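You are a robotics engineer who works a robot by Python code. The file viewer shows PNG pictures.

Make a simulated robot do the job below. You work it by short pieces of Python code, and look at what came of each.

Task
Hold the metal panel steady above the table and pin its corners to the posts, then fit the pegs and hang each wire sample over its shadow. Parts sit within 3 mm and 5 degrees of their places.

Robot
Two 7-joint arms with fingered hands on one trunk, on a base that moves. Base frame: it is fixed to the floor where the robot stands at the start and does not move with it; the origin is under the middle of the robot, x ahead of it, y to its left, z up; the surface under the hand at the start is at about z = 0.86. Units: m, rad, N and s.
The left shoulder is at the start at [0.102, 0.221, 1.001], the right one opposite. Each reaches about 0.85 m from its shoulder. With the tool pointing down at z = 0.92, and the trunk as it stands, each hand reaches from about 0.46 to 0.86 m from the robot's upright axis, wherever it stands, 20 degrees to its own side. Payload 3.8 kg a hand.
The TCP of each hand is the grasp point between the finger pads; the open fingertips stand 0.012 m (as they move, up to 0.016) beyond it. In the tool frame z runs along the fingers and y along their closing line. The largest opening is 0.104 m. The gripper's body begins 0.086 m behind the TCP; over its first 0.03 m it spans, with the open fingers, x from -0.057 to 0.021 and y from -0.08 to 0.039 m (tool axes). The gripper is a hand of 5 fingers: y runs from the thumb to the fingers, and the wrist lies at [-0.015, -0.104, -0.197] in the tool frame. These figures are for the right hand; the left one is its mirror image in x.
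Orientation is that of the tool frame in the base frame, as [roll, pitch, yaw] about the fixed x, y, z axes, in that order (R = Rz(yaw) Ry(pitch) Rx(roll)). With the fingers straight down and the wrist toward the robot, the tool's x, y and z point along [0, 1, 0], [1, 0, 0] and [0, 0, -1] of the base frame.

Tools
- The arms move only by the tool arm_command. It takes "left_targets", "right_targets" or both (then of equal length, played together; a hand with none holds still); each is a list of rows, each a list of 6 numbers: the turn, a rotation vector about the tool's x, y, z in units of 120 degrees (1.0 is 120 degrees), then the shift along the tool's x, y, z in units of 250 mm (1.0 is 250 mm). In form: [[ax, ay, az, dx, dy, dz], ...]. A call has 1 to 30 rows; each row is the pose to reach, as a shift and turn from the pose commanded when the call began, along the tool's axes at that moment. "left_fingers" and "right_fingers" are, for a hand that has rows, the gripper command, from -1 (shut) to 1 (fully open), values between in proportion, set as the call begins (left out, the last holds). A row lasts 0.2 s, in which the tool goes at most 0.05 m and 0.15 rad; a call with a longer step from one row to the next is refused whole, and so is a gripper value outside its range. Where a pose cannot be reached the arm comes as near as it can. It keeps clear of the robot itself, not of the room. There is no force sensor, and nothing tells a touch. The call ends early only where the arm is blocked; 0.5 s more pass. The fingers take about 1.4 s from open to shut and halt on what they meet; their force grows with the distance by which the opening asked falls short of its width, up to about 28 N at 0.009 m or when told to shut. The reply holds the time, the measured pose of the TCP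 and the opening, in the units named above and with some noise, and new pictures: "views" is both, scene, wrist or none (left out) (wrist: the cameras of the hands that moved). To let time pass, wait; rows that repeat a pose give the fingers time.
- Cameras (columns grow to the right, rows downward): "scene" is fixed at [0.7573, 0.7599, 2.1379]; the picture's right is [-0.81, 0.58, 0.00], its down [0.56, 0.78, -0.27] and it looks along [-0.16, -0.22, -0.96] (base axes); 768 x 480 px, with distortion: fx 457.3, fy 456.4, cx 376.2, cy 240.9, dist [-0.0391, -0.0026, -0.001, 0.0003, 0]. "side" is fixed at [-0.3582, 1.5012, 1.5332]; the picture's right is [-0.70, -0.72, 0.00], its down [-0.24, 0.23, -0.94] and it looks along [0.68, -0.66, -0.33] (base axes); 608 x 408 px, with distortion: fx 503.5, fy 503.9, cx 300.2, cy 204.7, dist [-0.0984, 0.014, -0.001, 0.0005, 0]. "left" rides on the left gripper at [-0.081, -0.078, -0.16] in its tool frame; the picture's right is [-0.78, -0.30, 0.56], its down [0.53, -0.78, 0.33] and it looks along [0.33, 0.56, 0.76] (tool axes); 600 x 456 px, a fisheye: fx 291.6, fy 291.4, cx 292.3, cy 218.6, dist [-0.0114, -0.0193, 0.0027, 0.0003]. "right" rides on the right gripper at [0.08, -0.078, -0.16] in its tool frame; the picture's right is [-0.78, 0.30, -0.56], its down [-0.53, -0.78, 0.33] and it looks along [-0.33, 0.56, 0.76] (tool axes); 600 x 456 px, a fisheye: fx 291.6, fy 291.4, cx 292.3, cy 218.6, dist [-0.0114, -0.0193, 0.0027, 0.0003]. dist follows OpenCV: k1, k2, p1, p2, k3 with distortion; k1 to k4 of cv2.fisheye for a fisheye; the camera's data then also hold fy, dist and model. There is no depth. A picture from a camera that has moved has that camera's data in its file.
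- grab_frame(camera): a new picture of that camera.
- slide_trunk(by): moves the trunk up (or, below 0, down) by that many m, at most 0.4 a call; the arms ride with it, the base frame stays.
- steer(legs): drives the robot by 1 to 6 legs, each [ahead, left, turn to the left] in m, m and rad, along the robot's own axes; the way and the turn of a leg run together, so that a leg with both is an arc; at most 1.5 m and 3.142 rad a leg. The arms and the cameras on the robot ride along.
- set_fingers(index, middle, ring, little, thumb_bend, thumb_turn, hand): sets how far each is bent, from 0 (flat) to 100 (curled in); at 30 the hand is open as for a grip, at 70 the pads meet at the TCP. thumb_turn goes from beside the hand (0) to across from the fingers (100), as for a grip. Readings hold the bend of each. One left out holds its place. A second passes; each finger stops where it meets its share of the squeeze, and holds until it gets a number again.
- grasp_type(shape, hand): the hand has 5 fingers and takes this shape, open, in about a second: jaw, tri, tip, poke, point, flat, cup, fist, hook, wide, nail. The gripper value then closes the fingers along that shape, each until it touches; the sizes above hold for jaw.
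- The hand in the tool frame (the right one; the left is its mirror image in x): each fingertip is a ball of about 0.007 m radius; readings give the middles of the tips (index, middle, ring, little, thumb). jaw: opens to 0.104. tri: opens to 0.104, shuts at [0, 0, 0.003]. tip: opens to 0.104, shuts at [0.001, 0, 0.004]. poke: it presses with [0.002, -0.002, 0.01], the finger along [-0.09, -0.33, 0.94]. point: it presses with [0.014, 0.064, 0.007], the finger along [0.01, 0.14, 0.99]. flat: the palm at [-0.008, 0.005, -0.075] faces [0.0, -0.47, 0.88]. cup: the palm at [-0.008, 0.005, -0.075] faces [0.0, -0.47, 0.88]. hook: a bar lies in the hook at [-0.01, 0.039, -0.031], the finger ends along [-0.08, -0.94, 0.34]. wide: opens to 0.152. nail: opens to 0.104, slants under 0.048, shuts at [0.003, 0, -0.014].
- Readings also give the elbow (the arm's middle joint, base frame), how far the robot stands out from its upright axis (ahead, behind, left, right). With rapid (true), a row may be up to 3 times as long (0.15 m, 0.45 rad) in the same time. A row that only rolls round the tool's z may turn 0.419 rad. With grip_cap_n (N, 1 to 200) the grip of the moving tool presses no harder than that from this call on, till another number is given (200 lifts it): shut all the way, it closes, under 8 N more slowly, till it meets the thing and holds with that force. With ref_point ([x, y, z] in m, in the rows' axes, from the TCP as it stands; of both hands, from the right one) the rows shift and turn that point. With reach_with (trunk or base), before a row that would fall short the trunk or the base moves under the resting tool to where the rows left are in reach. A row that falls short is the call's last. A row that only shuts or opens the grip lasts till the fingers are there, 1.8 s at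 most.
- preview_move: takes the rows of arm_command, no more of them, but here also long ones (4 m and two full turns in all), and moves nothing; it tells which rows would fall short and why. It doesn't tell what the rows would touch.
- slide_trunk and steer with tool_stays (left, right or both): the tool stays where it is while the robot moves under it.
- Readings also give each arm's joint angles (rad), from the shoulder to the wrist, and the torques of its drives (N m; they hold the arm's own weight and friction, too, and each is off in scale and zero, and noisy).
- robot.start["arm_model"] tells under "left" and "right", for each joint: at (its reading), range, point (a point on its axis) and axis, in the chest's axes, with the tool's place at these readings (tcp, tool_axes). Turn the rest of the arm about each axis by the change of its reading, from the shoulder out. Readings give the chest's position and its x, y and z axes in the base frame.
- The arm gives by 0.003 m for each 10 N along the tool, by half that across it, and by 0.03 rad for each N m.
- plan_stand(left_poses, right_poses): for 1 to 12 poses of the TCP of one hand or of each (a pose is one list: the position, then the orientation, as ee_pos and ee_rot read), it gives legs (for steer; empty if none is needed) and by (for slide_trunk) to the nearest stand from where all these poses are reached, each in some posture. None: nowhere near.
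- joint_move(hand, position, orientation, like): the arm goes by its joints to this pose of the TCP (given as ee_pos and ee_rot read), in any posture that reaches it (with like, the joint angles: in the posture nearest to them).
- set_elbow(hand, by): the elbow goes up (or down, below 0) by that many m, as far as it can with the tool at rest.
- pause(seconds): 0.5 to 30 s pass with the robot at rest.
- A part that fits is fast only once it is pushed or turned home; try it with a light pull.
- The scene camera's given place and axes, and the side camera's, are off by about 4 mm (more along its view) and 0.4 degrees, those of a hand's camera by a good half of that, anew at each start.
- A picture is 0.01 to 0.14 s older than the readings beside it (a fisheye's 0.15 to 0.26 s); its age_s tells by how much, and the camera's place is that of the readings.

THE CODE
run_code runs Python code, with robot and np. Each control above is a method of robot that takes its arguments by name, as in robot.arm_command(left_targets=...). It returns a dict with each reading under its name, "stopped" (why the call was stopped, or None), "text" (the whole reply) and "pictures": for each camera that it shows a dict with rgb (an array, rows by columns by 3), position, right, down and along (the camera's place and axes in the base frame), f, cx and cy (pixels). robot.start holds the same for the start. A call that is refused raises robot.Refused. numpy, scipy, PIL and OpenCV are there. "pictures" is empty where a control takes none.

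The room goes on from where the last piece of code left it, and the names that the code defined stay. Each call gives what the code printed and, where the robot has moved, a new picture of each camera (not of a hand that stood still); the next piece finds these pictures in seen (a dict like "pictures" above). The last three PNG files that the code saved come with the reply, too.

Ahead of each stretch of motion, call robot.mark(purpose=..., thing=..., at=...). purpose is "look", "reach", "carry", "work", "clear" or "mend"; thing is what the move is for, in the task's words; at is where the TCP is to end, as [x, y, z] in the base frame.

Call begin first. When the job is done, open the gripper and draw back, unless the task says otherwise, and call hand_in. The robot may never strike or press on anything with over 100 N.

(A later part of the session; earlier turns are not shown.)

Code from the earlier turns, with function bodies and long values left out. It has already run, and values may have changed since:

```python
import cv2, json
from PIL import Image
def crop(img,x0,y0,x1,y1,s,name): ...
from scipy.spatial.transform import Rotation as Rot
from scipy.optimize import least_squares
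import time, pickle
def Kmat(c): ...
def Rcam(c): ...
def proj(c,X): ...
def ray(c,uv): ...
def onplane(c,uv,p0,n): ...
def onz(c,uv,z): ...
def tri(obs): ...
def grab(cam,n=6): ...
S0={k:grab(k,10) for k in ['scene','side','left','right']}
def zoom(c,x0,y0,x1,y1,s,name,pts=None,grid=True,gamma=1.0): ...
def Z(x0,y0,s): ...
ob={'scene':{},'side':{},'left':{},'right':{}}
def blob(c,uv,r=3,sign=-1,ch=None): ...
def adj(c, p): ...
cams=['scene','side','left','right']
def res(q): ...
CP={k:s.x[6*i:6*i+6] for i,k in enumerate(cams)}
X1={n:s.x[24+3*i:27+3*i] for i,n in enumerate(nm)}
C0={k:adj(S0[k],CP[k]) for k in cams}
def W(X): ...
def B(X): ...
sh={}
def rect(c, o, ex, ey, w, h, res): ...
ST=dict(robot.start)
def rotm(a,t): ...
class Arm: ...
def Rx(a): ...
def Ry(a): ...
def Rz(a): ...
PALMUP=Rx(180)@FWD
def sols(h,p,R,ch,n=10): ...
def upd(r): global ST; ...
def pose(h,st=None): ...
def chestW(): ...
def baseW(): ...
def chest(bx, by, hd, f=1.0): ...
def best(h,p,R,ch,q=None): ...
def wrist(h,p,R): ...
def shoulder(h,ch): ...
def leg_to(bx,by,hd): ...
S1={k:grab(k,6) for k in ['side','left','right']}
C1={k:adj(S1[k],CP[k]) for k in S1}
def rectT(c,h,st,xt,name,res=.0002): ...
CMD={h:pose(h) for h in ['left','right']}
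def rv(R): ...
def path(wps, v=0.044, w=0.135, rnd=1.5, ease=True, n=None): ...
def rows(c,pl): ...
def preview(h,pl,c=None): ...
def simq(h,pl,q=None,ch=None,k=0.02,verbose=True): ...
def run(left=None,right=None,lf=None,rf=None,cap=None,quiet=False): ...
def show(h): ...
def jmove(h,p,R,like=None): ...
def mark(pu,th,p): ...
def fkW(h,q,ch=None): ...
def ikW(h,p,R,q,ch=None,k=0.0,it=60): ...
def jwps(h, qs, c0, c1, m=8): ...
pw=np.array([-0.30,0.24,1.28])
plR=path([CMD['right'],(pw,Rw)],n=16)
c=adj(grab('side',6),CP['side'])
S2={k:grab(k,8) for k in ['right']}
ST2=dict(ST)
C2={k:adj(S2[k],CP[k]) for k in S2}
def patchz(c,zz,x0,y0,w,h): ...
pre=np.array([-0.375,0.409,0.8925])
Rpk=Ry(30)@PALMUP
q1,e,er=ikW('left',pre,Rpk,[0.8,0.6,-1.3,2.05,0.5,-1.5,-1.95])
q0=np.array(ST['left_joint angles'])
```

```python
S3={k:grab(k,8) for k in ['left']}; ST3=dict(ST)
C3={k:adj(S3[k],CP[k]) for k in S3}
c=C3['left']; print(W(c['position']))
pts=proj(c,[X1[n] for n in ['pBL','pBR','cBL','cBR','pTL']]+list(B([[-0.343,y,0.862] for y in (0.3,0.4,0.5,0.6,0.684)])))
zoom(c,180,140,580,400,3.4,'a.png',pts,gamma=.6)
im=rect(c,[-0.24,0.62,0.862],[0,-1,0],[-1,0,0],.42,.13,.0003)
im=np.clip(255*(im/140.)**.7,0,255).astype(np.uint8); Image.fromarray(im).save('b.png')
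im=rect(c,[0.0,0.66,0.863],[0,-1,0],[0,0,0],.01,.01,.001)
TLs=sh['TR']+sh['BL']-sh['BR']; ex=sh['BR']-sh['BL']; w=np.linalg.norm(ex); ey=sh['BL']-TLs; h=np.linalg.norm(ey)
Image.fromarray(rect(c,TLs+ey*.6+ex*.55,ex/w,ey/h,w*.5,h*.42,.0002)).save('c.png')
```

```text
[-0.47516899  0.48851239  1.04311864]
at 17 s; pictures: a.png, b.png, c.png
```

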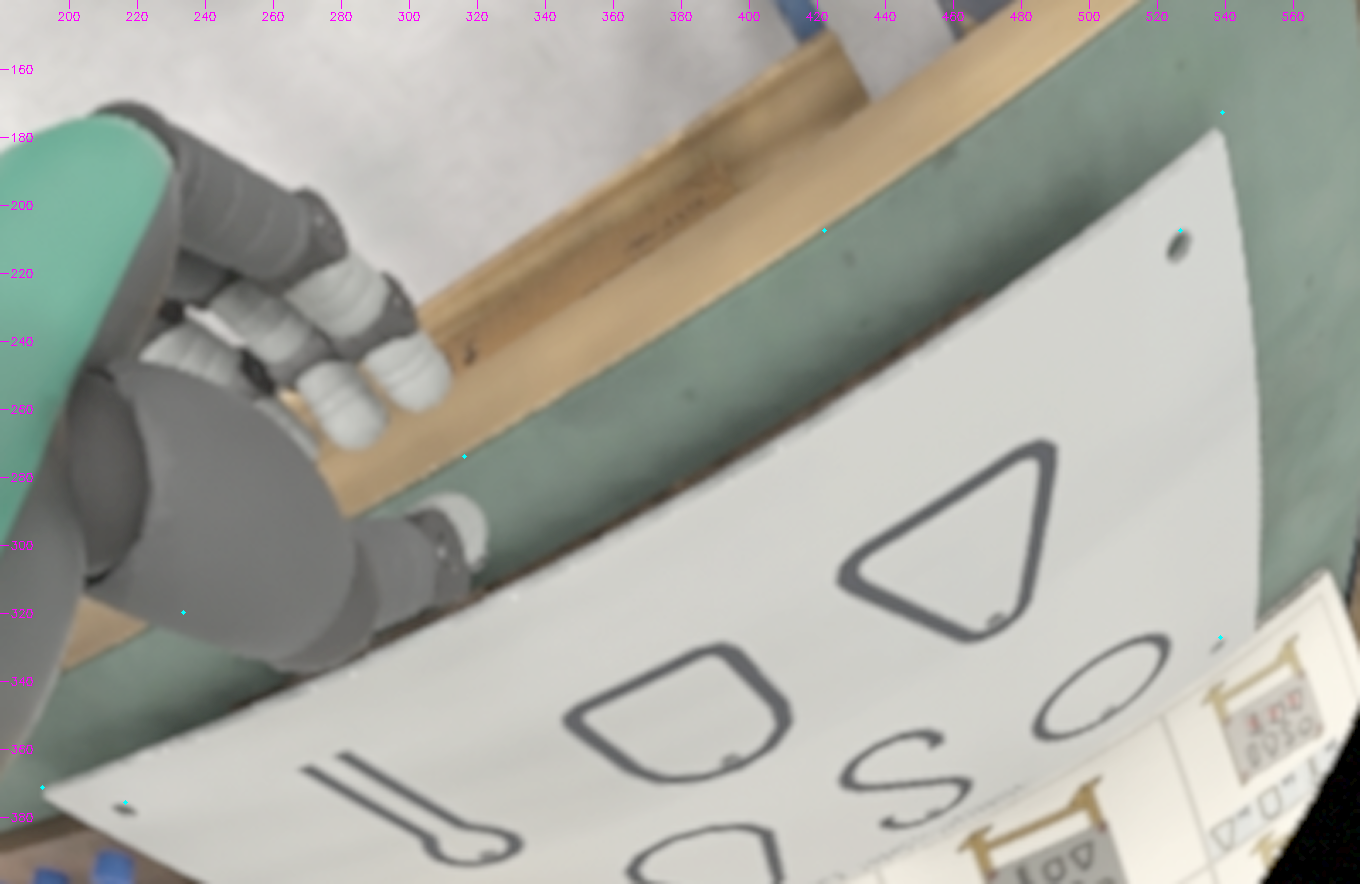

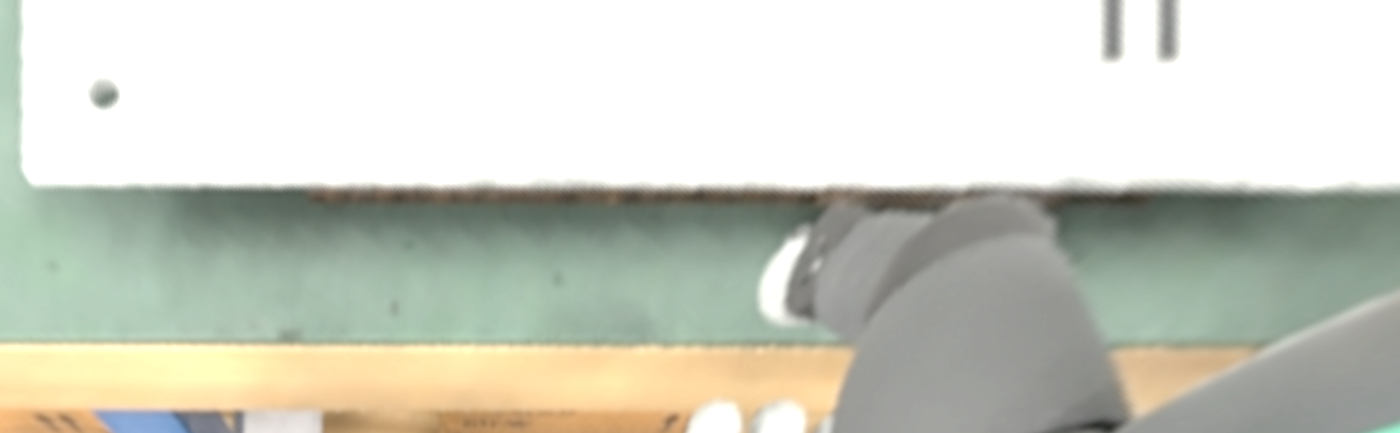

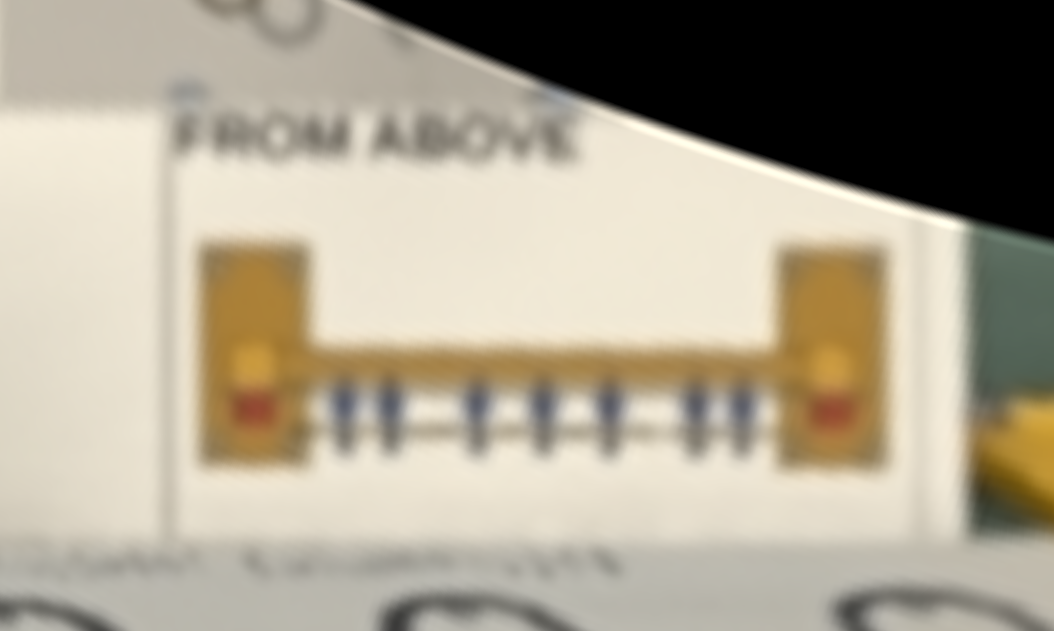

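```python
# panel frame: origin centre of front face, u to the right (seen from front), v up, n out of the face
PAN0=(np.array([-0.194,0.4047,0.8897]),np.array([[0,-1,0],[1,0,0],[0,0,1.]]).T)
def gray(c): return (c['rgbf'] if 'rgbf' in c else c['rgb'].astype(float)).mean(2).astype(np.float32)
def rectP(c,pan,u0,v0,w,h,res,n=0.0,color=False):
    us,vs=np.meshgrid(u0+np.arange(int(round(w/res)))*res,v0-np.arange(int(round(h/res)))*res)
    Pw=pan[0]+np.stack([us.ravel(),vs.ravel(),np.full(us.size,n)],1)@pan[1].T
    uv=proj(c,B(Pw)).astype(np.float32)
    src=(c['rgbf'] if 'rgbf' in c else c['rgb']).astype(np.float32) if color else gray(c)
    return cv2.remap(src,uv[:,0].reshape(us.shape),uv[:,1].reshape(us.shape),cv2.INTER_CUBIC)
RES=.0005
def fullP(c,pan): return rectP(c,pan,-0.21,0.15,.42,.30,RES)
ims=[fullP(c,PAN0) for c in (C0['scene'],C2['right'],C1['right'],C3['left'],C1['left'],C0['side'])]
Image.fromarray(np.clip(np.vstack([np.hstack(ims[0:2]),np.hstack(ims[2:4]),np.hstack(ims[4:6])]),0,255).astype(np.uint8)).save('a.png')
```

```text
at 17 s; pictures: a.png
```

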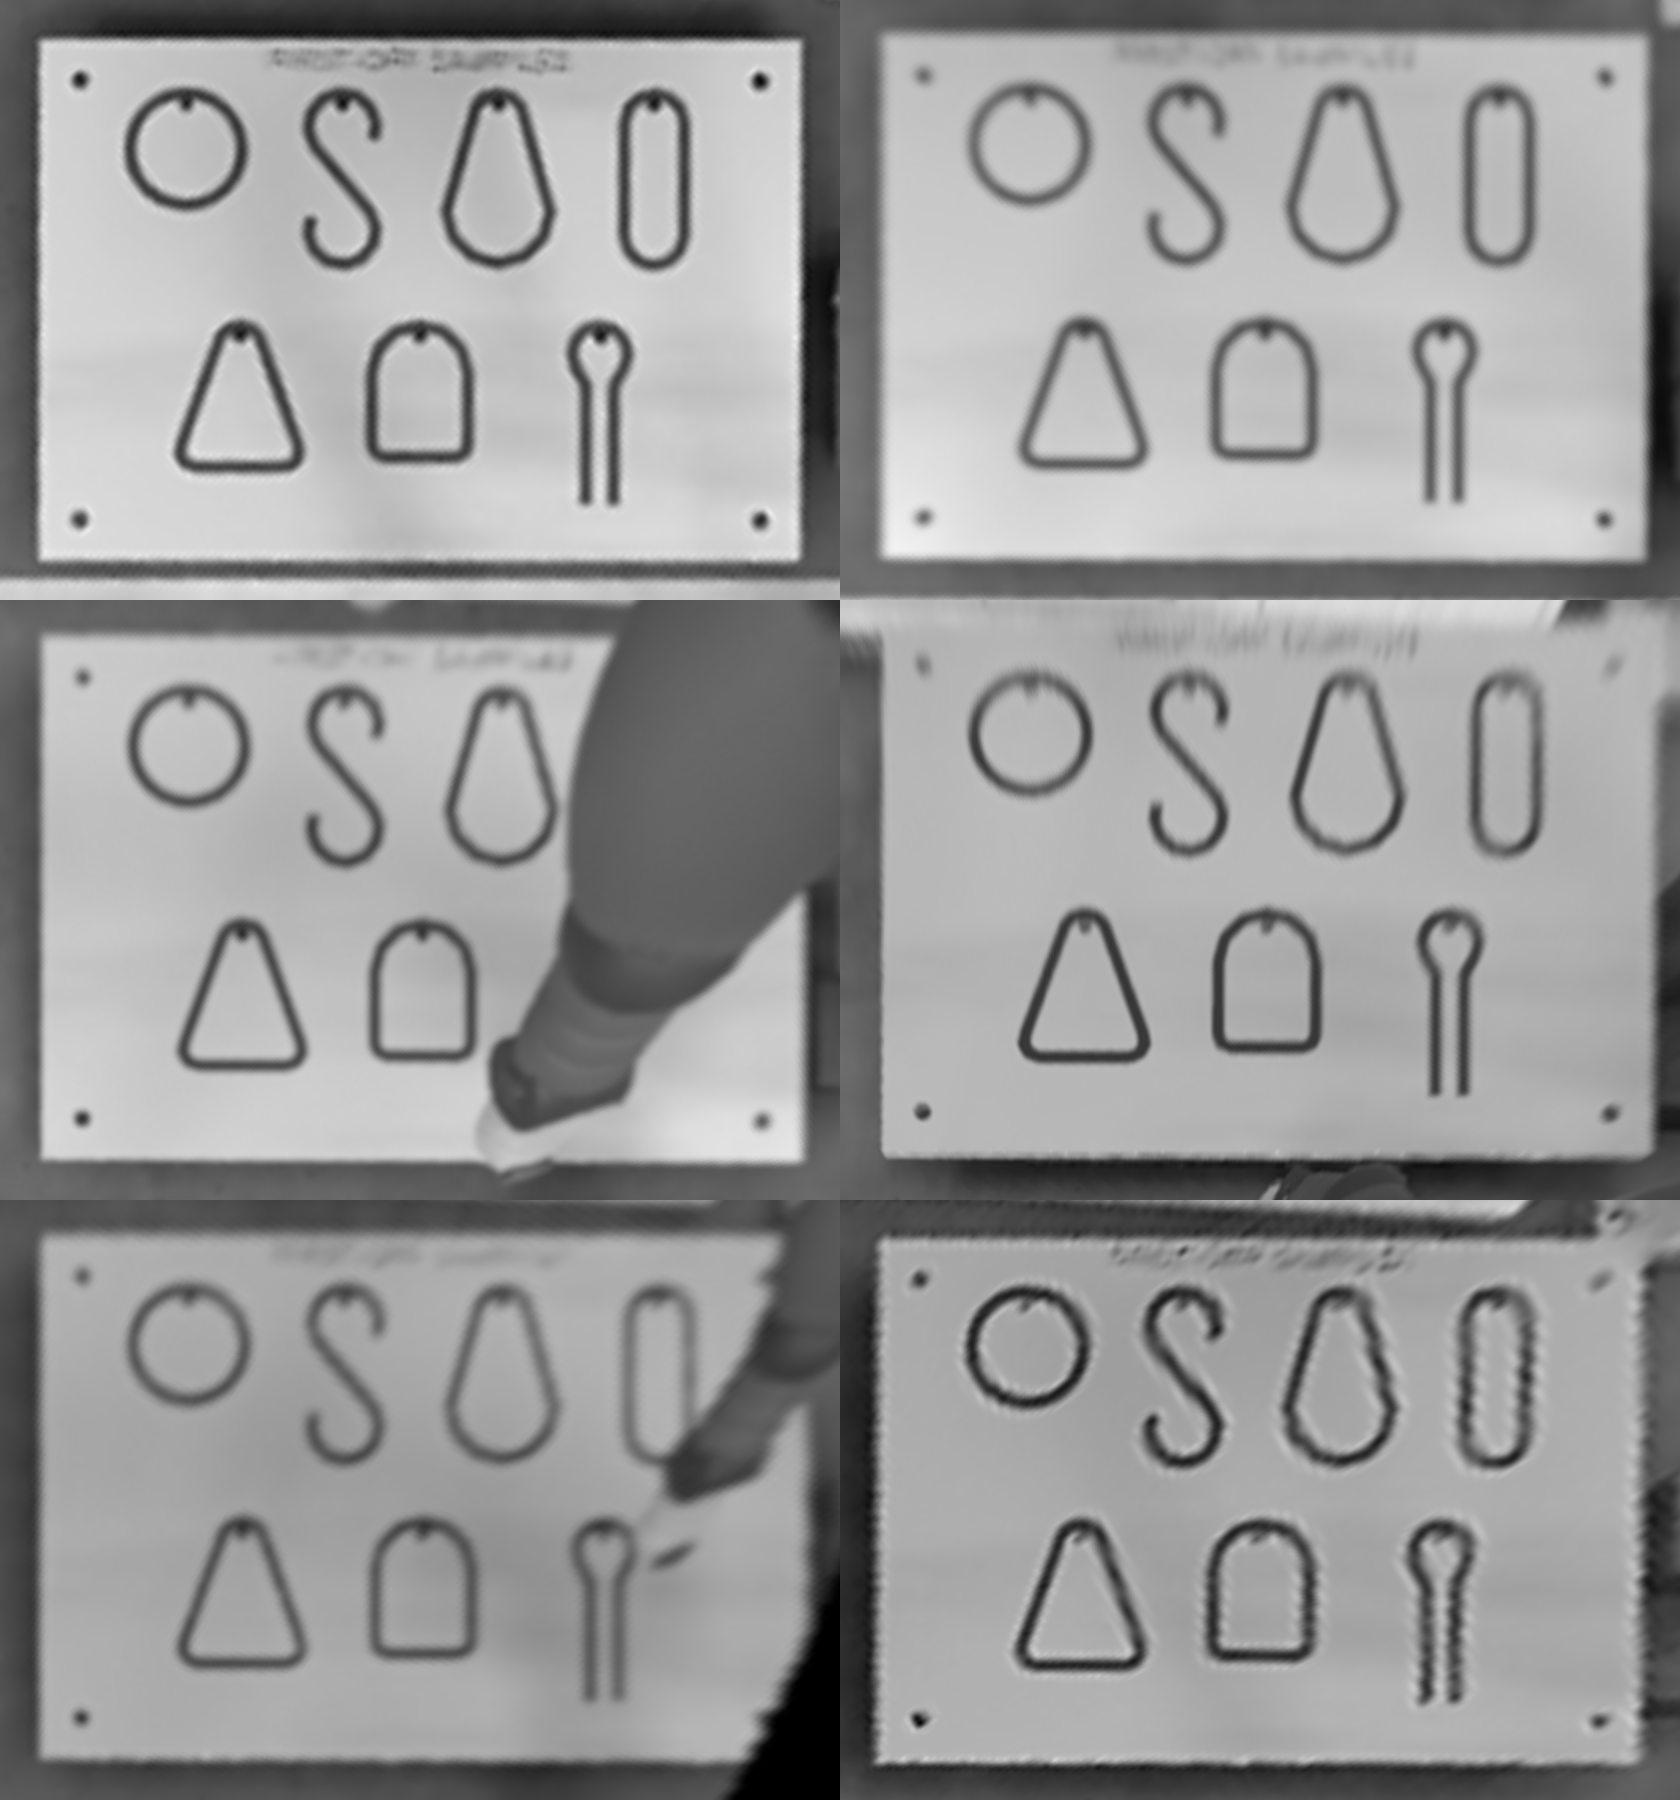

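```python
from scipy.ndimage import map_coordinates, gaussian_filter1d, gaussian_filter
raw={'ring':([(186+57*np.sin(t),149-57*np.cos(t)) for t in np.arange(0,6.28,.2)],True),
'S':([(374,136),(376,118),(366,100),(343,92),(320,100),(309,122),(315,146),(343,178),(370,210),(377,232),(367,256),(343,265),(320,256),(309,236),(311,221)],False),
'pear':([(498,92),(516,99),(524,114),(551,210),(542,240),(523,258),(498,264),(473,258),(454,240),(446,210),(473,114),(481,99)],True),
'oval':([(654,92),(676,102),(685,124),(685,233),(676,255),(654,265),(632,255),(623,233),(623,124),(632,102)],True),
'tri':([(240,324),(254,330),(260,341),(299,450),(297,462),(288,467),(192,467),(182,462),(180,450),(220,341),(227,330)],True),
'D':([(420,324),(445,331),(463,350),(469,374),(469,446),(465,455),(458,458),(382,458),(374,455),(371,446),(371,374),(377,350),(395,331)],True),
'cot':([(586,502),(586,388),(575,368),(572,352),(580,332),(600,324),(620,332),(629,352),(625,368),(613,388),(613,502)],False)}
PEG={'ring':(-.117,.098),'S':(-.039,.098),'pear':(.039,.098),'oval':(.117,.098),'tri':(-.09,-.018),'D':(0,-.018),'cot':(.09,-.018)}
def resamp(P,closed,d):
    P=np.array(P,float)
    if closed: P=np.r_[P,P[:1]]
    s=np.r_[0,np.cumsum(np.linalg.norm(np.diff(P,axis=0),axis=1))]
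    t=np.linspace(0,s[-1],int(s[-1]/d)+1)
    if closed: t=t[:-1]
    return np.stack([np.interp(t,s,P[:,j]) for j in range(2)],1)
def normals(P,closed):
    T=(np.roll(P,-1,0)-np.roll(P,1,0)) if closed else np.gradient(P,axis=0)
    T/=np.linalg.norm(T,axis=1)[:,None]; return np.c_[-T[:,1],T[:,0]]
def ridge(prof,ts,sign=-1):
    # centre of the line in each profile; returns offset, contrast, asymmetry
    p=gaussian_filter1d(prof*sign,2,axis=1); out=[]
    for a in p:
        i=int(np.argmax(a[3:-3]))+3
        l=a[:i].min(); r_=a[i:].min(); base=max(l,r_); th=base+.45*(a[i]-base)
        j0=i
        while j0>0 and a[j0-1]>th: j0-=1
        j1=i
        while j1<len(a)-1 and a[j1+1]>th: j1+=1
        wv=a[j0:j1+1]-th
        out.append(((wv@ts[j0:j1+1])/max(wv.sum(),1e-9) if wv.sum()>0 else 0,a[i]-base,abs(l-r_),ts[j1]-ts[j0]))
    return np.array(out)
gs=gray(C0['scene'])
def samp(c,g,pan,UV,n=0.0):
    sh_=UV.shape[:-1]; U=UV.reshape(-1,2)
    uv=proj(c,B(pan[0]+np.c_[U,np.full(len(U),n)]@pan[1].T))
    return map_coordinates(g,[uv[:,1],uv[:,0]],order=3,mode='nearest',prefilter=True).reshape(sh_)
SH={}
for n,(P,cl) in raw.items():
    P=np.array(P,float); P=np.c_[-0.21+P[:,0]*RES,0.15-P[:,1]*RES]; P=resamp(P,cl,.0015)
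    for it in range(3):
        N=normals(gaussian_filter1d(P,1.5,axis=0,mode='wrap' if cl else 'nearest'),cl); ts=np.arange(-.006,.00601,.00025)
        rr=ridge(samp(C0['scene'],gs,PAN0,P[:,None]+ts[None,:,None]*N[:,None]),ts)
        off=rr[:,0]; near=np.linalg.norm(P-PEG[n],axis=1)<.0085; off[near]=0
        P=P+gaussian_filter1d(off,1.6,mode='wrap' if cl else 'nearest')[:,None]*N; P=resamp(P,cl,.0015)
    if n!='S':  # mirror symmetry about the peg
        M=P.copy(); M[:,0]=2*PEG[n][0]-M[:,0]; Md=resamp(M,cl,.0001)
        j=np.argmin(np.linalg.norm(P[:,None]-Md[None],axis=2),1); print(n,'asym',np.round(np.mean((Md[j]-P)[:,0])*1e3,2)); P=(P+Md[j])/2
    SH[n]=(P,cl); print(n,len(P),np.round((P.min(0)-PEG[n])*1e3,1),np.round((P.max(0)-PEG[n])*1e3,1))
PP=[];PN=[]
for n,(P,cl) in SH.items():
    N=normals(gaussian_filter1d(P,1.2,axis=0,mode='wrap' if cl else 'nearest'),cl); ok=np.linalg.norm(P-PEG[n],axis=1)>.011
    if not cl: ok[:3]=False; ok[-3:]=False
    PP.append(P[ok][::3]);PN.append(N[ok][::3])
PP=np.concatenate(PP);PN=np.concatenate(PN); print(len(PP))
def visible(c,uv):
    H,Wd=c['rgb'].shape[:2]; ok=(uv[:,0]>4)&(uv[:,0]<Wd-5)&(uv[:,1]>4)&(uv[:,1]<H-5)
    if c['model']=='fisheye': ok&=np.hypot(uv[:,0]-c['cx'],uv[:,1]-c['cy'])<300
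    return ok
def pmeas(c,pan,rad=.007,minc=14):
    g=gray(c); ts=np.linspace(-rad,rad,57)
    prof=samp(c,g,pan,PP[:,None]+ts[None,:,None]*PN[:,None]); rr=ridge(prof,ts)
    U=PP+rr[:,:1]*PN; uv=proj(c,B(pan[0]+np.c_[U,0*U[:,0]]@pan[1].T))
    bright=np.minimum(prof[:,:28].max(1),prof[:,28:].max(1))
    ok=visible(c,uv)&(rr[:,1]>minc)&(rr[:,2]<.5*rr[:,1])&(np.abs(rr[:,0])<rad-.0025)&(rr[:,3]<.0075)&(bright>.72*np.percentile(bright,75))
    return np.where(ok)[0],uv[ok]
def pres(c,pan,m):
    i,uv=m
    a=proj(c,B(pan[0]+np.c_[PP[i],np.zeros(len(i))]@pan[1].T))
    T=np.c_[PN[i,1],-PN[i,0]]*1e-3
    b=proj(c,B(pan[0]+np.c_[PP[i]+T,np.zeros(len(i))]@pan[1].T))-a
    b/=np.linalg.norm(b,axis=1)[:,None]
    return (uv-a)[:,0]*b[:,1]-(uv-a)[:,1]*b[:,0]
def pmove(pan,q): return (pan[0]+q[:3],Rot.from_rotvec(q[3:6]).as_matrix()@pan[1])
def pfit(cs,pan,rads=(.012,.008,.007),verbose=True,prior=(.02,.1)):
    p0=pan
    for rad in rads:
        ms=[pmeas(c,pan,rad) for c in cs]
        f=lambda q:np.concatenate([pres(c,pmove(pan,q),m)/.3 for c,m in zip(cs,ms) if len(m[0])]+[q[:3]/prior[0],q[3:]/prior[1]])
        s=least_squares(f,np.zeros(6),loss='soft_l1',x_scale=[1e-3]*3+[5e-3]*3); pan=pmove(pan,s.x)
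    if verbose: print('n',[len(m[0]) for m in ms],'rms',[round(float(np.sqrt(np.mean(pres(c,pan,m)**2))),2) for c,m in zip(cs,ms) if len(m[0])],'shift',np.round((pan[0]-p0[0])*1e3,1),'rot',np.round(np.degrees(rv(pan[1]@p0[1].T)),2))
    return pan,ms
VIEWS=[dict(cam='scene',c=S0['scene']),dict(cam='side',c=S0['side']),dict(cam='left',c=S0['left']),dict(cam='right',c=S0['right']),dict(cam='left',c=S1['left']),dict(cam='right',c=S1['right']),dict(cam='right',c=S2['right']),dict(cam='left',c=S3['left'])]
for i,V in enumerate(VIEWS):
    V['ob']=dict(ob[V['cam']]) if i<4 else {}
    if i==3: continue
    pan,ms=pfit([adj(V['c'],CP[V['cam']])],PAN0); V['pm']=ms[0]; V['pan']='flat'
```

```text
ring asym 0.19
ring 116 [-27.9 -50.2] [27.9  6. ]
S 119 [-16.8 -79.8] [16.6  5.8]
pear asym 0.09
pear 143 [-25.8 -79.2] [25.8  6. ]
oval asym 0.12
oval 136 [-15.1 -80.5] [15.1  6. ]
tri asym 0.43
tri 141 [-29.5 -65.4] [29.5  6. ]
D asym 0.39
D 133 [-24.1 -60.5] [24.1  6. ]
cot asym 0.58
cot 130 [-13.7 -83. ] [13.7  5.6]
266
n [266] rms [0.03] shift [-0.1  0.2 -0.5] rot [ 0.49  0.05 -0.12]
n [237] rms [0.07] shift [ 1.1 -0.9 -0.3] rot [-0.04 -0.09 -0.05]
n [110] rms [0.06] shift [ 0.3 -0.4  1. ] rot [-0.09  0.09 -0.03]
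n [237] rms [0.05] shift [ 1.  -0.7  1.6] rot [-0.19 -0.   -0.16]
n [189] rms [0.06] shift [ 0.5 -1.1  0.7] rot [ 0.11 -0.2  -0.11]
n [266] rms [0.06] shift [ 1.2 -2.2  1.7] rot [-0.13 -0.36 -0.17]
n [265] rms [0.07] shift [ 2.2 -2.3  2.2] rot [-0.13 -0.12 -0.23]
at 17 s; pictures: none, as the robot has not moved
```

```python
def holeuv(c,Pw,R=np.array([[0,-1,0],[0,0,1],[-1,0,0.]]).T,rad=.011,ch=(1,.5,0),res=.0002,it=2,ret=False,r_in=.0075):
    # dark blob near Pw on a plane with axes R
    Pw=np.array(Pw,float)
    for i in range(it):
        im=rectP(c,(Pw,R),-rad,rad,2*rad+res,2*rad+res,res,color=True)@np.array(ch,float)
        n=im.shape[0]; yy,xx=np.mgrid[:n,:n]; u=-rad+xx*res; v=rad-yy*res; rr=np.hypot(u,v)
        ring=(rr>r_in)&(rr<rad); A=np.c_[np.ones(ring.sum()),u[ring],v[ring]]
        co=np.linalg.lstsq(A,im[ring],rcond=None)[0]; d=co[0]+co[1]*u+co[2]*v-im
        d[rr>r_in+(.002 if i==0 else 0)]=0; wv=np.clip(d-.3*d.max(),0,None)
        cu,cv=(wv*u).sum()/wv.sum(),(wv*v).sum()/wv.sum(); Pw=Pw+R@[cu,cv,0]
    uv=proj(c,B(Pw))[0]
    if ret: return uv,Pw,2*np.sqrt((d>.5*d.max()).sum()*res*res/np.pi),d.max()
    return uv
HP={'hLT':[0,.17,1.2217],'hLB':[0,.17,1.0027],'hRT':[0,-.17,1.2217],'hRB':[0,-.17,1.0027]}
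def Vc(V): return adj(adj(V['c'],CP[V['cam']]),V.get('d',np.zeros(6)))
for i,ns in {1:['hLT','hLB','hRT','hRB'],2:['hRT','hRB'],3:['hRB'],5:['hLT'],6:['hLT','hLB']}.items():
    for n in ns:
        if i==1: continue
        uv,Pw,d,cc=holeuv(Vc(VIEWS[i]),HP[n],ret=True); VIEWS[i]['ob'][n]=tuple(uv); print(i,n,np.round(Pw,4),round(d*1e3,1),round(cc))
for V in VIEWS:
    for n in list(V['ob']):
        if n[0] in 'pc': del V['ob'][n]
PTS={n:W(X) for n,X in X1.items() if n[0] not in 'pc'}
PTS.update({n:np.array(v,float) for n,v in HP.items()})
PANS={'flat':PAN0}
def sig(n): return .5 if n[0] in 'rb' else (.2 if n[0]=='h' else .45)
def BA(verbose=True,sv=(.0006,.0012)):
    global CP
    nm=[n for n in PTS if sum(n in V['ob'] for V in VIEWS)>=2]; pn=list(PANS)
    hv=[i for i,V in enumerate(VIEWS) if V['cam'] in('left','right')]
    o1=24;o2=o1+6*len(hv);o3=o2+6*len(pn)
    def f(q,rep=False):
        out=[]; Xs={n:PTS[n]+q[o3+3*i:o3+3*i+3] for i,n in enumerate(nm)}
        pans={n:pmove(PANS[n],q[o2+6*i:o2+6*i+6]) for i,n in enumerate(pn)}
        for i,V in enumerate(VIEWS):
            j=cams.index(V['cam']); c=adj(V['c'],q[6*j:6*j+6]); d=np.zeros(6)
            if i in hv:
                d=q[o1+6*hv.index(i):o1+6*hv.index(i)+6]; c=adj(c,d); out.append(d/np.array([sv[0]]*3+[sv[1]]*3))
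            ns=[n for n in V['ob'] if n in Xs]; e=np.zeros((1,2)); e2=np.zeros(1)
            if ns:
                e=proj(c,B([Xs[n] for n in ns]))-np.array([V['ob'][n] for n in ns]); out.append((e/np.array([sig(n)*(2 if V['cam']=='side' else 1) for n in ns])[:,None]).ravel())
            if 'pm' in V: e2=pres(c,pans[V['pan']],V['pm']); out.append(e2/.35)
            if rep: V['d']=d; print(i,V['cam'],'pts %.2f pan %.2f'%(np.sqrt((e**2).mean()),np.sqrt((e2**2).mean())),np.round(d*1e3,1)) if verbose else 0
        for j in range(4): out.append(q[6*j:6*j+6]/(np.array([.003,.003,.006,.006,.006,.006]) if j<2 else np.array([.002,.002,.003,.004,.004,.004])))
        for grp in (['R1','R2','R3','R4','L1','L2'],['TSl','TSr'],['BSl','BSr'],['hRT','hLT'],['hRB','hLB'],['red%d'%i for i in range(4)],['blue%d'%i for i in range(7)]):
            zs=np.array([Xs[n][2] for n in grp if n in Xs]); out.append((zs-zs.mean())/.0002)
        out.append((Xs['hRT']-Xs['hRB']-[0,0,.22])/.0001); out.append((Xs['hLT']-Xs['hLB']-[0,0,.22])/.0001)
        out.append([(np.linalg.norm(Xs['hLT']-Xs['hRT'])-.34)/.0001]); out.append(pans['flat'][1][:2,2]/.0005)
        if rep: return Xs,pans
        return np.concatenate(out)
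    q0=np.r_[np.concatenate([CP[k] for k in cams]),np.zeros(o3-24+3*len(nm))]
    s=least_squares(f,q0,loss='soft_l1',x_scale=1e-3,max_nfev=25)
    Xs,pans=f(s.x,True); PTS.update(Xs); PANS.update(pans); CP={k:s.x[6*j:6*j+6] for j,k in enumerate(cams)}
    cov=np.sqrt(np.diag(np.linalg.pinv(s.jac.T@s.jac)))
    for j,k in enumerate(cams): print(k,np.round(CP[k]*1e3,1),'+-',np.round(cov[6*j:6*j+6]*1e3,1))
    for n in HP: print(n,np.round(PTS[n],4),np.round(cov[o3+3*nm.index(n):o3+3*nm.index(n)+3]*1e3,1))
t=time.time(); BA(); print(time.time()-t)
print(np.round(PANS['flat'][0],4),np.round(np.degrees(rv(PANS['flat'][1]@PAN0[1].T)),2))
for n in PTS:
    if n[0] in 'rbTB': print(n,np.round(PTS[n],4))
```

```text
2 hRT [ 0.     -0.1702  1.2214] 7.2 187
2 hRB [ 0.     -0.1708  1.0021] 8.3 97
3 hRB [ 0.     -0.1702  1.0026] 7.4 166
5 hLT [0.    0.167 1.222] 7.1 154
6 hLT [0.     0.1661 1.2241] 7.0 169
6 hLB [0.     0.1666 1.0049] 8.7 64
0 scene pts 0.13 pan 0.04 [0. 0. 0. 0. 0. 0.]
1 side pts 0.16 pan 0.07 [0. 0. 0. 0. 0. 0.]
2 left pts 0.25 pan 0.07 [-0.3  0.2 -0.3 -0.1 -0.3  0.5]
3 right pts 0.25 pan 0.00 [ 0.8  0.4  0.1 -0.6  0.4  0.4]
4 left pts 0.00 pan 0.05 [ 0.1  0.2  0.2 -0.9 -0.9  0.7]
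5 right pts 0.04 pan 0.06 [ 0.1  0.  -0.1 -0.1  0.3 -0.1]
6 right pts 0.14 pan 0.06 [-0.6 -0.3  0.1  0.1 -1.5 -0.5]
7 left pts 0.00 pan 0.07 [ 0.1 -0.2 -0.   1.6  1.  -1.2]
scene [ -0.3   3.9   5.   -5.2  -2.7 -11.6] +- [2.3 4.1 1.8 3.2 1.9 1.5]
side [-2.6 -2.1  3.9 -2.1 -0.9  0.4] +- [2.2 2.1 1.7 1.3 1.6 1.2]
left [-0.9 -1.  -2.5  1.2 -3.4  2.1] +- [0.8 0.6 1.9 1.3 1.2 1.3]
right [ 0.8  2.1  1.2 -4.6 -5.2 -1.7] +- [1.  1.  1.9 1.7 1.7 1.4]
hLT [0.0017 0.1681 1.2224] [1.3 0.8 1.8]
hLB [0.0017 0.1681 1.0024] [1.3 0.8 1.8]
hRT [ 8.0000e-04 -1.7180e-01  1.2224e+00] [1.5 0.8 1.8]
hRB [ 8.0000e-04 -1.7180e-01  1.0024e+00] [1.5 0.8 1.8]
7.88717246055603
[-0.1925  0.4041  0.8908] [-0.01 -0.01 -0.15]
BSl [-0.1902 -0.1536  0.8696]
BSr [-0.1903 -0.4867  0.8696]
TSl [-0.2038  0.1788  0.8919]
TSr [-0.2048 -0.1107  0.8919]
blue0 [-0.2589 -0.0993  0.9096]
blue1 [-0.2592 -0.0551  0.9096]
blue2 [-0.2591 -0.0104  0.9096]
blue3 [-0.2591  0.0341  0.9096]
blue4 [-0.2595  0.079   0.9096]
blue5 [-0.2589  0.124   0.9096]
blue6 [-0.2587  0.1689  0.9096]
red0 [-0.2041 -0.0553  0.9076]
red1 [-0.2036  0.0048  0.9076]
red2 [-0.2033  0.0649  0.9076]
red3 [-0.2032  0.1245  0.9076]
at 17 s; pictures: none, as the robot has not moved
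```

```python
def tipsW(h,st):
    p,R=pose(h,st); return p+np.array(st[h+'_fingertips'])@R.T
def circ(c,P,r,n=40):
    v=P-W(c['position']); v/=np.linalg.norm(v); a=np.cross(v,[0.3,0.2,1]); a/=np.linalg.norm(a); b=np.cross(v,a)
    t=np.linspace(0,2*np.pi,n); return proj(c,B(P+r*(np.cos(t)[:,None]*a+np.sin(t)[:,None]*b)))
def showtips(c,h,st,box,s,name=None):
    pts=np.concatenate([circ(c,P,.007,24) for P in tipsW(h,st)])
    return zoom(c,*box,s,name,pts)
a=showtips(adj(S3['left'],CP['left']),'left',ST3,(250,220,340,320),7)
b=showtips(adj(S2['right'],CP['right']),'right',ST2,(250,210,350,330),7)
d=showtips(adj(S0['left'],CP['left']),'left',robot.start,(230,170,360,380),5)
e=showtips(adj(S0['right'],CP['right']),'right',robot.start,(230,170,360,380),5)
def hcat(ims):
    H=max(i.shape[0] for i in ims); return np.hstack([np.pad(i,((0,H-i.shape[0]),(0,0),(0,0))) for i in ims])
def vcat(ims):
    Wd=max(i.shape[1] for i in ims); return np.vstack([np.pad(i,((0,0),(0,Wd-i.shape[1]),(0,0))) for i in ims])
Image.fromarray(hcat([a,b])).save('a.png'); Image.fromarray(hcat([d,e])).save('b.png')
```

```text
at 17 s; pictures: a.png, b.png
```

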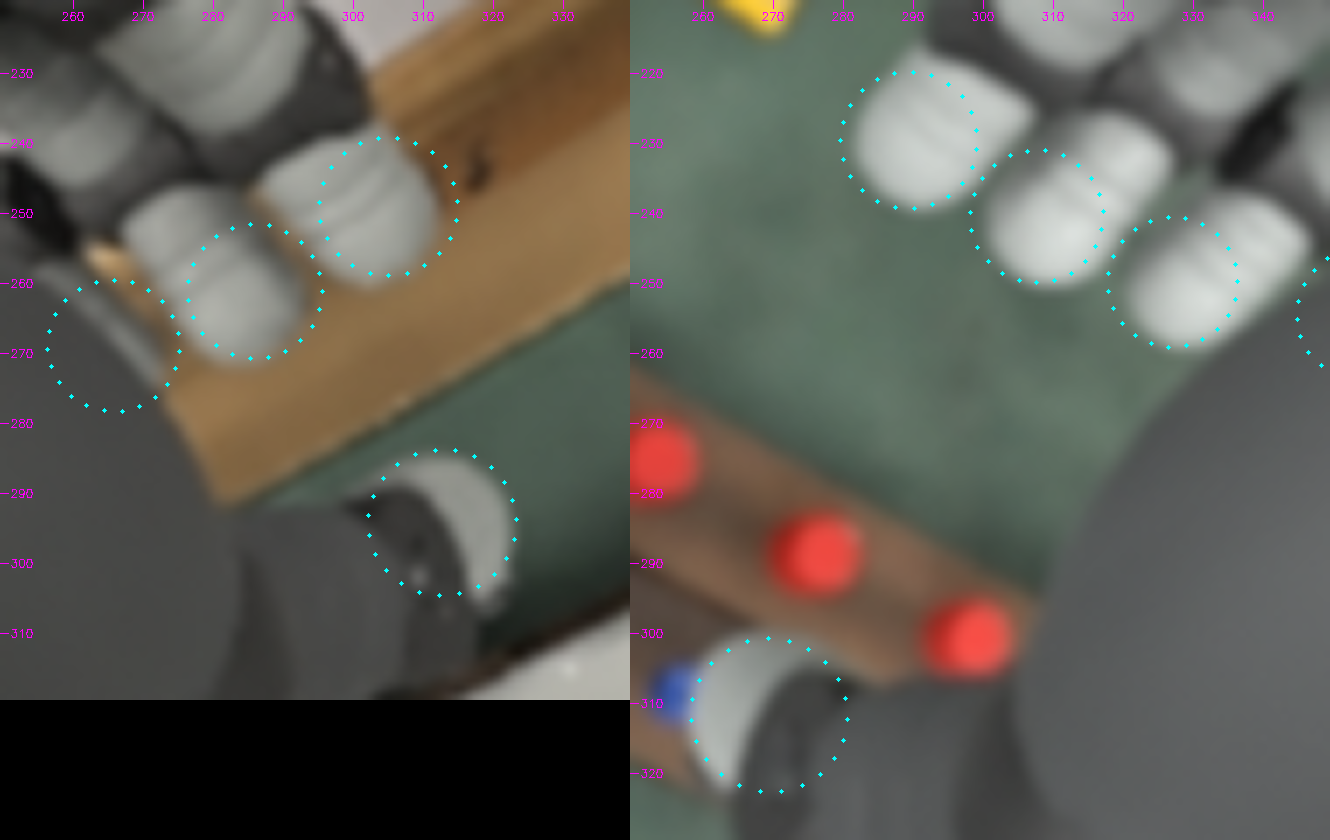

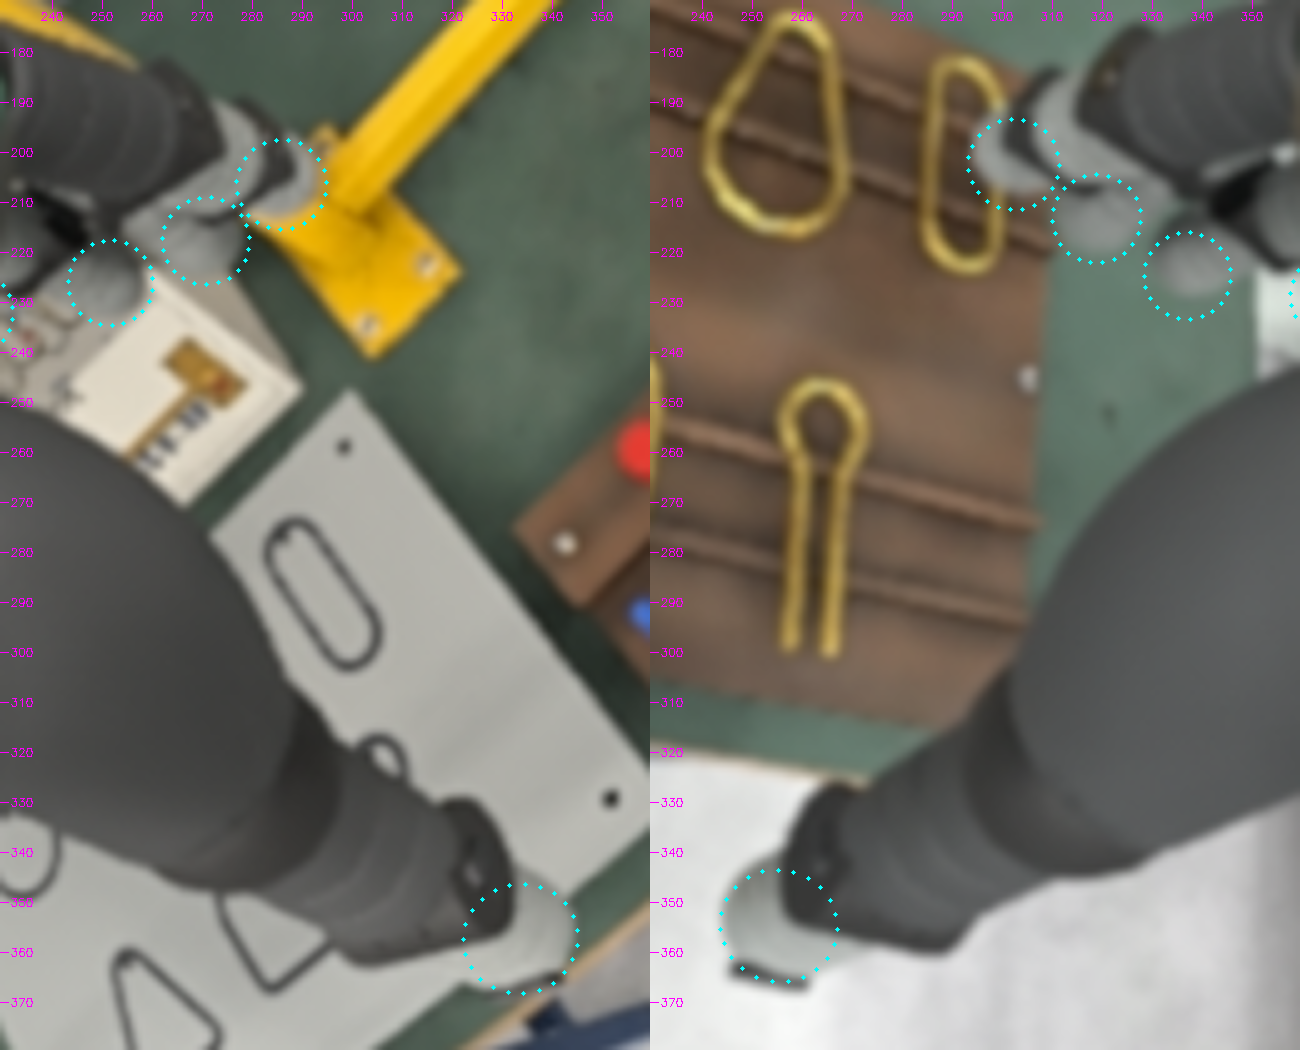

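```python
def cam(k,n=6):
    c=grab(k,n); d=adj(c,CP[k]); d['raw']=c; return d
pan3,_=pfit([adj(S3['left'],CP['left'])],PANS['flat']); print(np.round(pan3[0],4))
pg=np.array([-0.3068,0.408,0.8927])
mark('reach','metal panel',pg)
r=run(left=path([CMD['left'],([-0.335,0.408,0.8927],Rpk,.025),(pg,Rpk,.01)]))
tq0=np.array(ST['left_joint torques'])
c=cam('left',3); pan,_=pfit([c],PANS['flat']); print(np.round(pan[0],4),ST['left_fingertips'],tq0)
zoom(c,200,170,420,350,5,'a.png',gamma=.7)
```

```text
n [265] rms [0.07] shift [ 0.1 -0.8  0.5] rot [-0.09 -0.06 -0.1 ]
[-0.1924  0.4032  0.8912]
["left joints allow a turn about the tool's z of: [2.269, -3.316]"]
left p [-0.3072  0.4079  0.8917] dp [-0.4 -0.1 -1. ] dr [0.11 0.09 0.09] open 0.018 q [ 0.9   0.48 -1.27  1.83  0.59 -1.46 -2.09] el [-0.61  0.67  1.07]
n [260] rms [0.08] shift [ 0.6 -1.3  0.8] rot [-0.04 -0.08  0.02]
[-0.1919  0.4027  0.8916] [[-0.0062, 0.016, 0.0046], [0.0112, 0.0157, 0.0041], [0.0271, 0.0167, -0.0003], [0.0427, 0.0194, -0.0119], [-0.0002, -0.0171, 0.0034]] [14.47 -2.02  5.98  2.53 -0.37  0.18 -0.08]
at 19 s; pictures: scene, left, side, a.png
```

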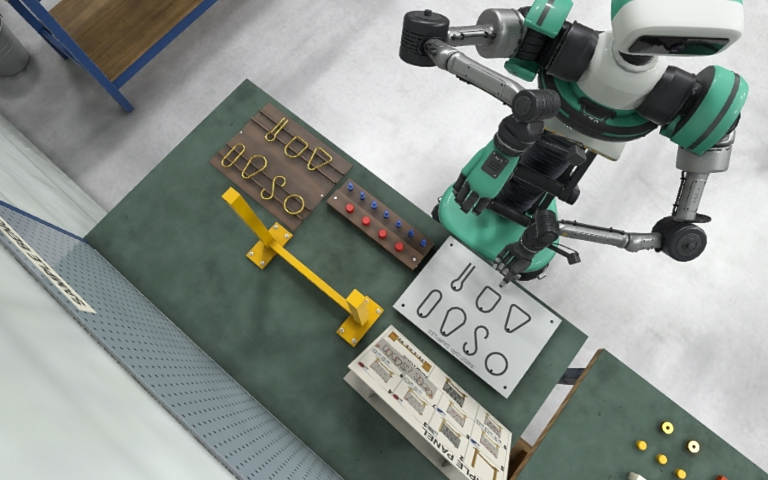

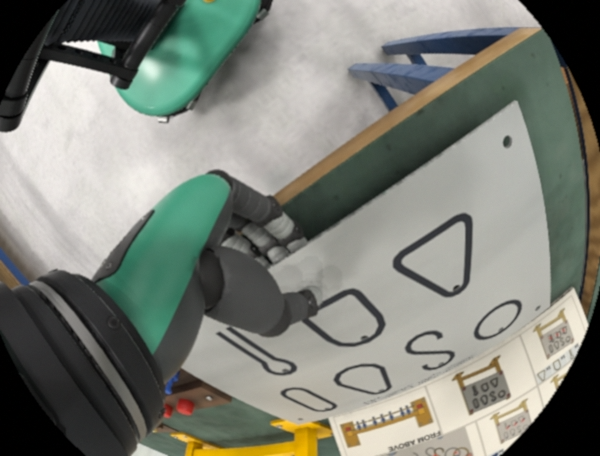

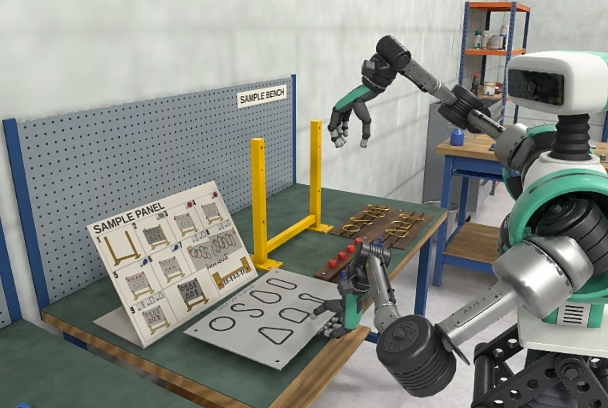

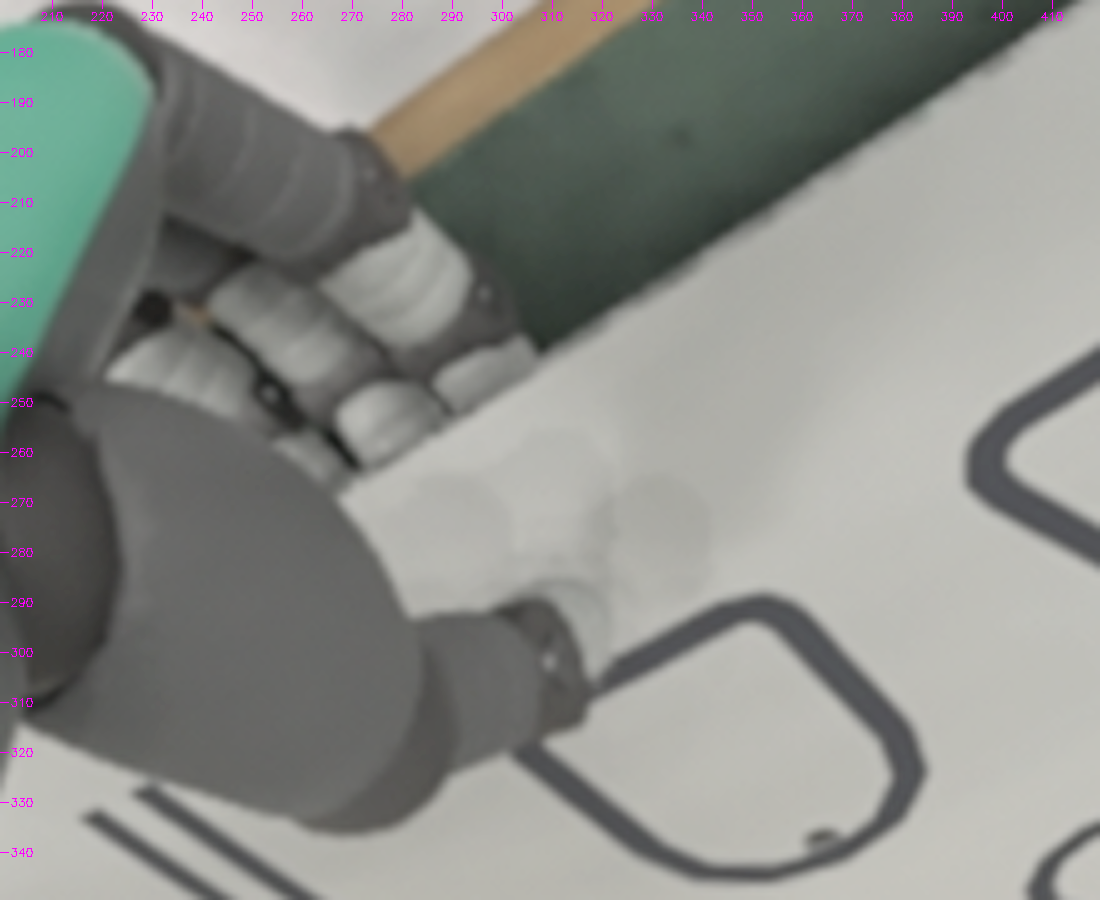

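```python
pg2=pg+[0.0025,0,0.0005]
mark('reach','metal panel',pg2)
r=run(left=[(pg2,Rpk)]*3,lf=-1)
print(ST['left_bend'],ST['left_fingertips'],ST['left_joint torques'])
c=cam('left',2); pan,_=pfit([c],PANS['flat']); print(np.round(pan[0],4))
def inhand(h,pan,st=None):
    p,R=pose(h,st); return (R.T@(pan[0]-p),R.T@pan[1])
def outhand(rel,pR): return (pR[0]+pR[1]@rel[0],pR[1]@rel[1])
rel=inhand('left',pan); print('TCP in panel',np.round(-rel[1].T@rel[0],4))
```

```text
["left joints allow a turn about the tool's z of: [2.269, -3.316]"]
left p [-0.3033  0.408   0.8934] dp [1.  0.  0.2] dr [ 0.23 -0.25  0.09] open 0.0039 q [ 0.9   0.47 -1.27  1.82  0.59 -1.45 -2.09] el [-0.61  0.67  1.07]
[68.0, 68.0, 67.0, 64.0, 72.0, 100.0] [[-0.0108, 0.0088, 0.0031], [0.0106, 0.0094, 0.0039], [0.0267, 0.0127, -0.0004], [0.0424, 0.0173, -0.0117], [-0.0021, -0.0033, 0.0005]] [14.26, -1.06, 6.59, 3.28, -0.5, 0.1, 0.0]
n [265] rms [0.08] shift [ 0.1 -0.6  1.5] rot [-0.16 -0.15 -0.07]
[-0.1924  0.4034  0.8922]
TCP in panel [-0.0042 -0.1109  0.0015]
at 21 s; pictures: scene, left, side
```

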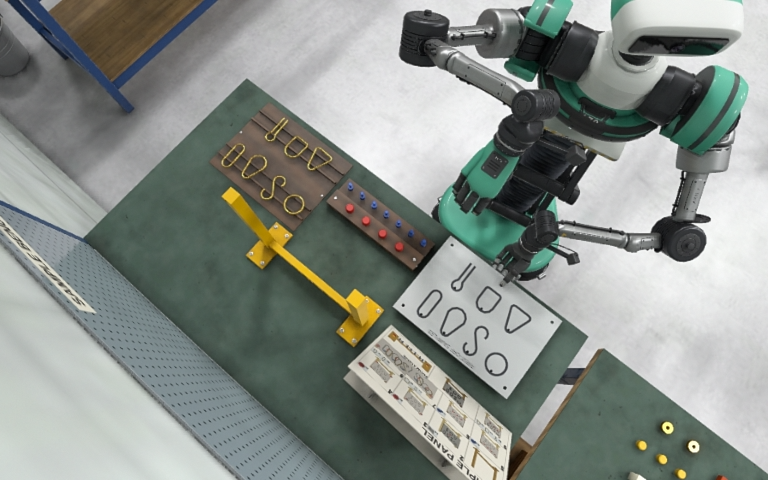

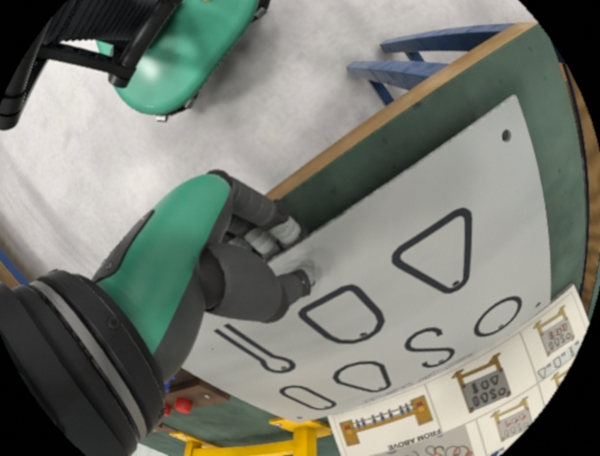

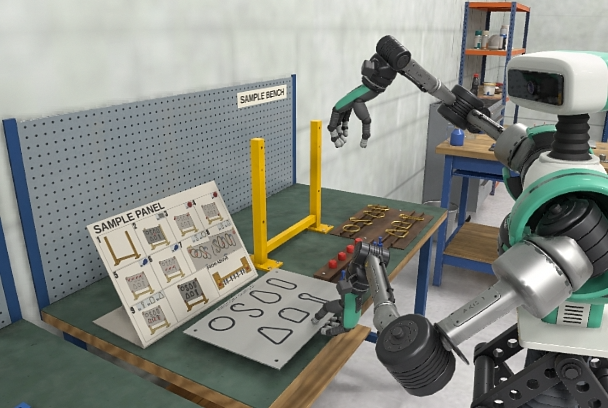

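```python
p1=pg2+[-0.004,0,0.040]; R1=Ry(-12)@PALMUP
mark('carry','metal panel',p1)
r=run(left=path([CMD['left'],(pg2+[0,0,.014],Ry(24)@PALMUP,.008),(p1,R1,.008)],w=.1))
print(ST['left_bend'],ST['left_fingertips'],ST['left_joint torques'])
cs=cam('scene',2); c=cam('left',2)
def guess(h,tcp_in_pan,alpha):
    Rp=Ry(-alpha)@PAN0[1]; return (pose(h)[0]-Rp@np.array(tcp_in_pan),Rp)
def search(cs,h,tip,alphas):
    sc_=[]
    for a in alphas:
        g=guess(h,tip,a); sc_.append(sum(len(pmeas(c,g,.007)[0]) for c in cs))
    a=alphas[int(np.argmax(sc_))]; print('alpha guess',a,max(sc_)); return guess(h,tip,a)
g=search([cs,c],'left',[-0.004,-0.111,0.0],np.arange(-14,20,2))
pan,_=pfit([c,cs],g); print(np.round(pan[0],4),'incl',np.degrees(np.arcsin(pan[1][2,1])),'roll',np.degrees(np.arcsin(pan[1][2,0])))
rel=inhand('left',pan); print('TCP in panel',np.round(-rel[1].T@rel[0],4),'far edge',np.round(pan[0]+pan[1]@[0,.13,0],4))
```

```text
["left joints allow a turn about the tool's z of: [2.094, -2.618]"]
left p [-0.3088  0.4079  0.9345] dp [-0.5 -0.1  1.3] dr [-0.12  0.55  0.09] open 0.0047 q [ 0.72  0.6  -1.46  1.98 -0.39 -1.19 -1.66] el [-0.66  0.69  1.05]
[70.0, 68.0, 70.0, 66.0, 71.0, 100.0] [[-0.001, 0.0079, 0.0016], [0.0093, 0.0102, 0.0043], [0.0274, 0.0081, -0.0017], [0.0426, 0.0147, -0.0127], [-0.0003, -0.0046, 0.0024]] [13.93, -2.76, 6.45, 4.62, -2.19, 0.18, -0.1]
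alpha guess -12 202
n [37, 266] rms [0.01, 0.06] shift [ 4.7 -0.1  0.1] rot [0.36 0.79 0.03]
[-0.1955  0.4038  0.9115] incl -12.786287580943922 roll -0.3578602921745335
TCP in panel [-0.0043 -0.1156 -0.0027] far edge [-0.0688  0.404   0.8828]
at 23 s; pictures: scene, left, side
```

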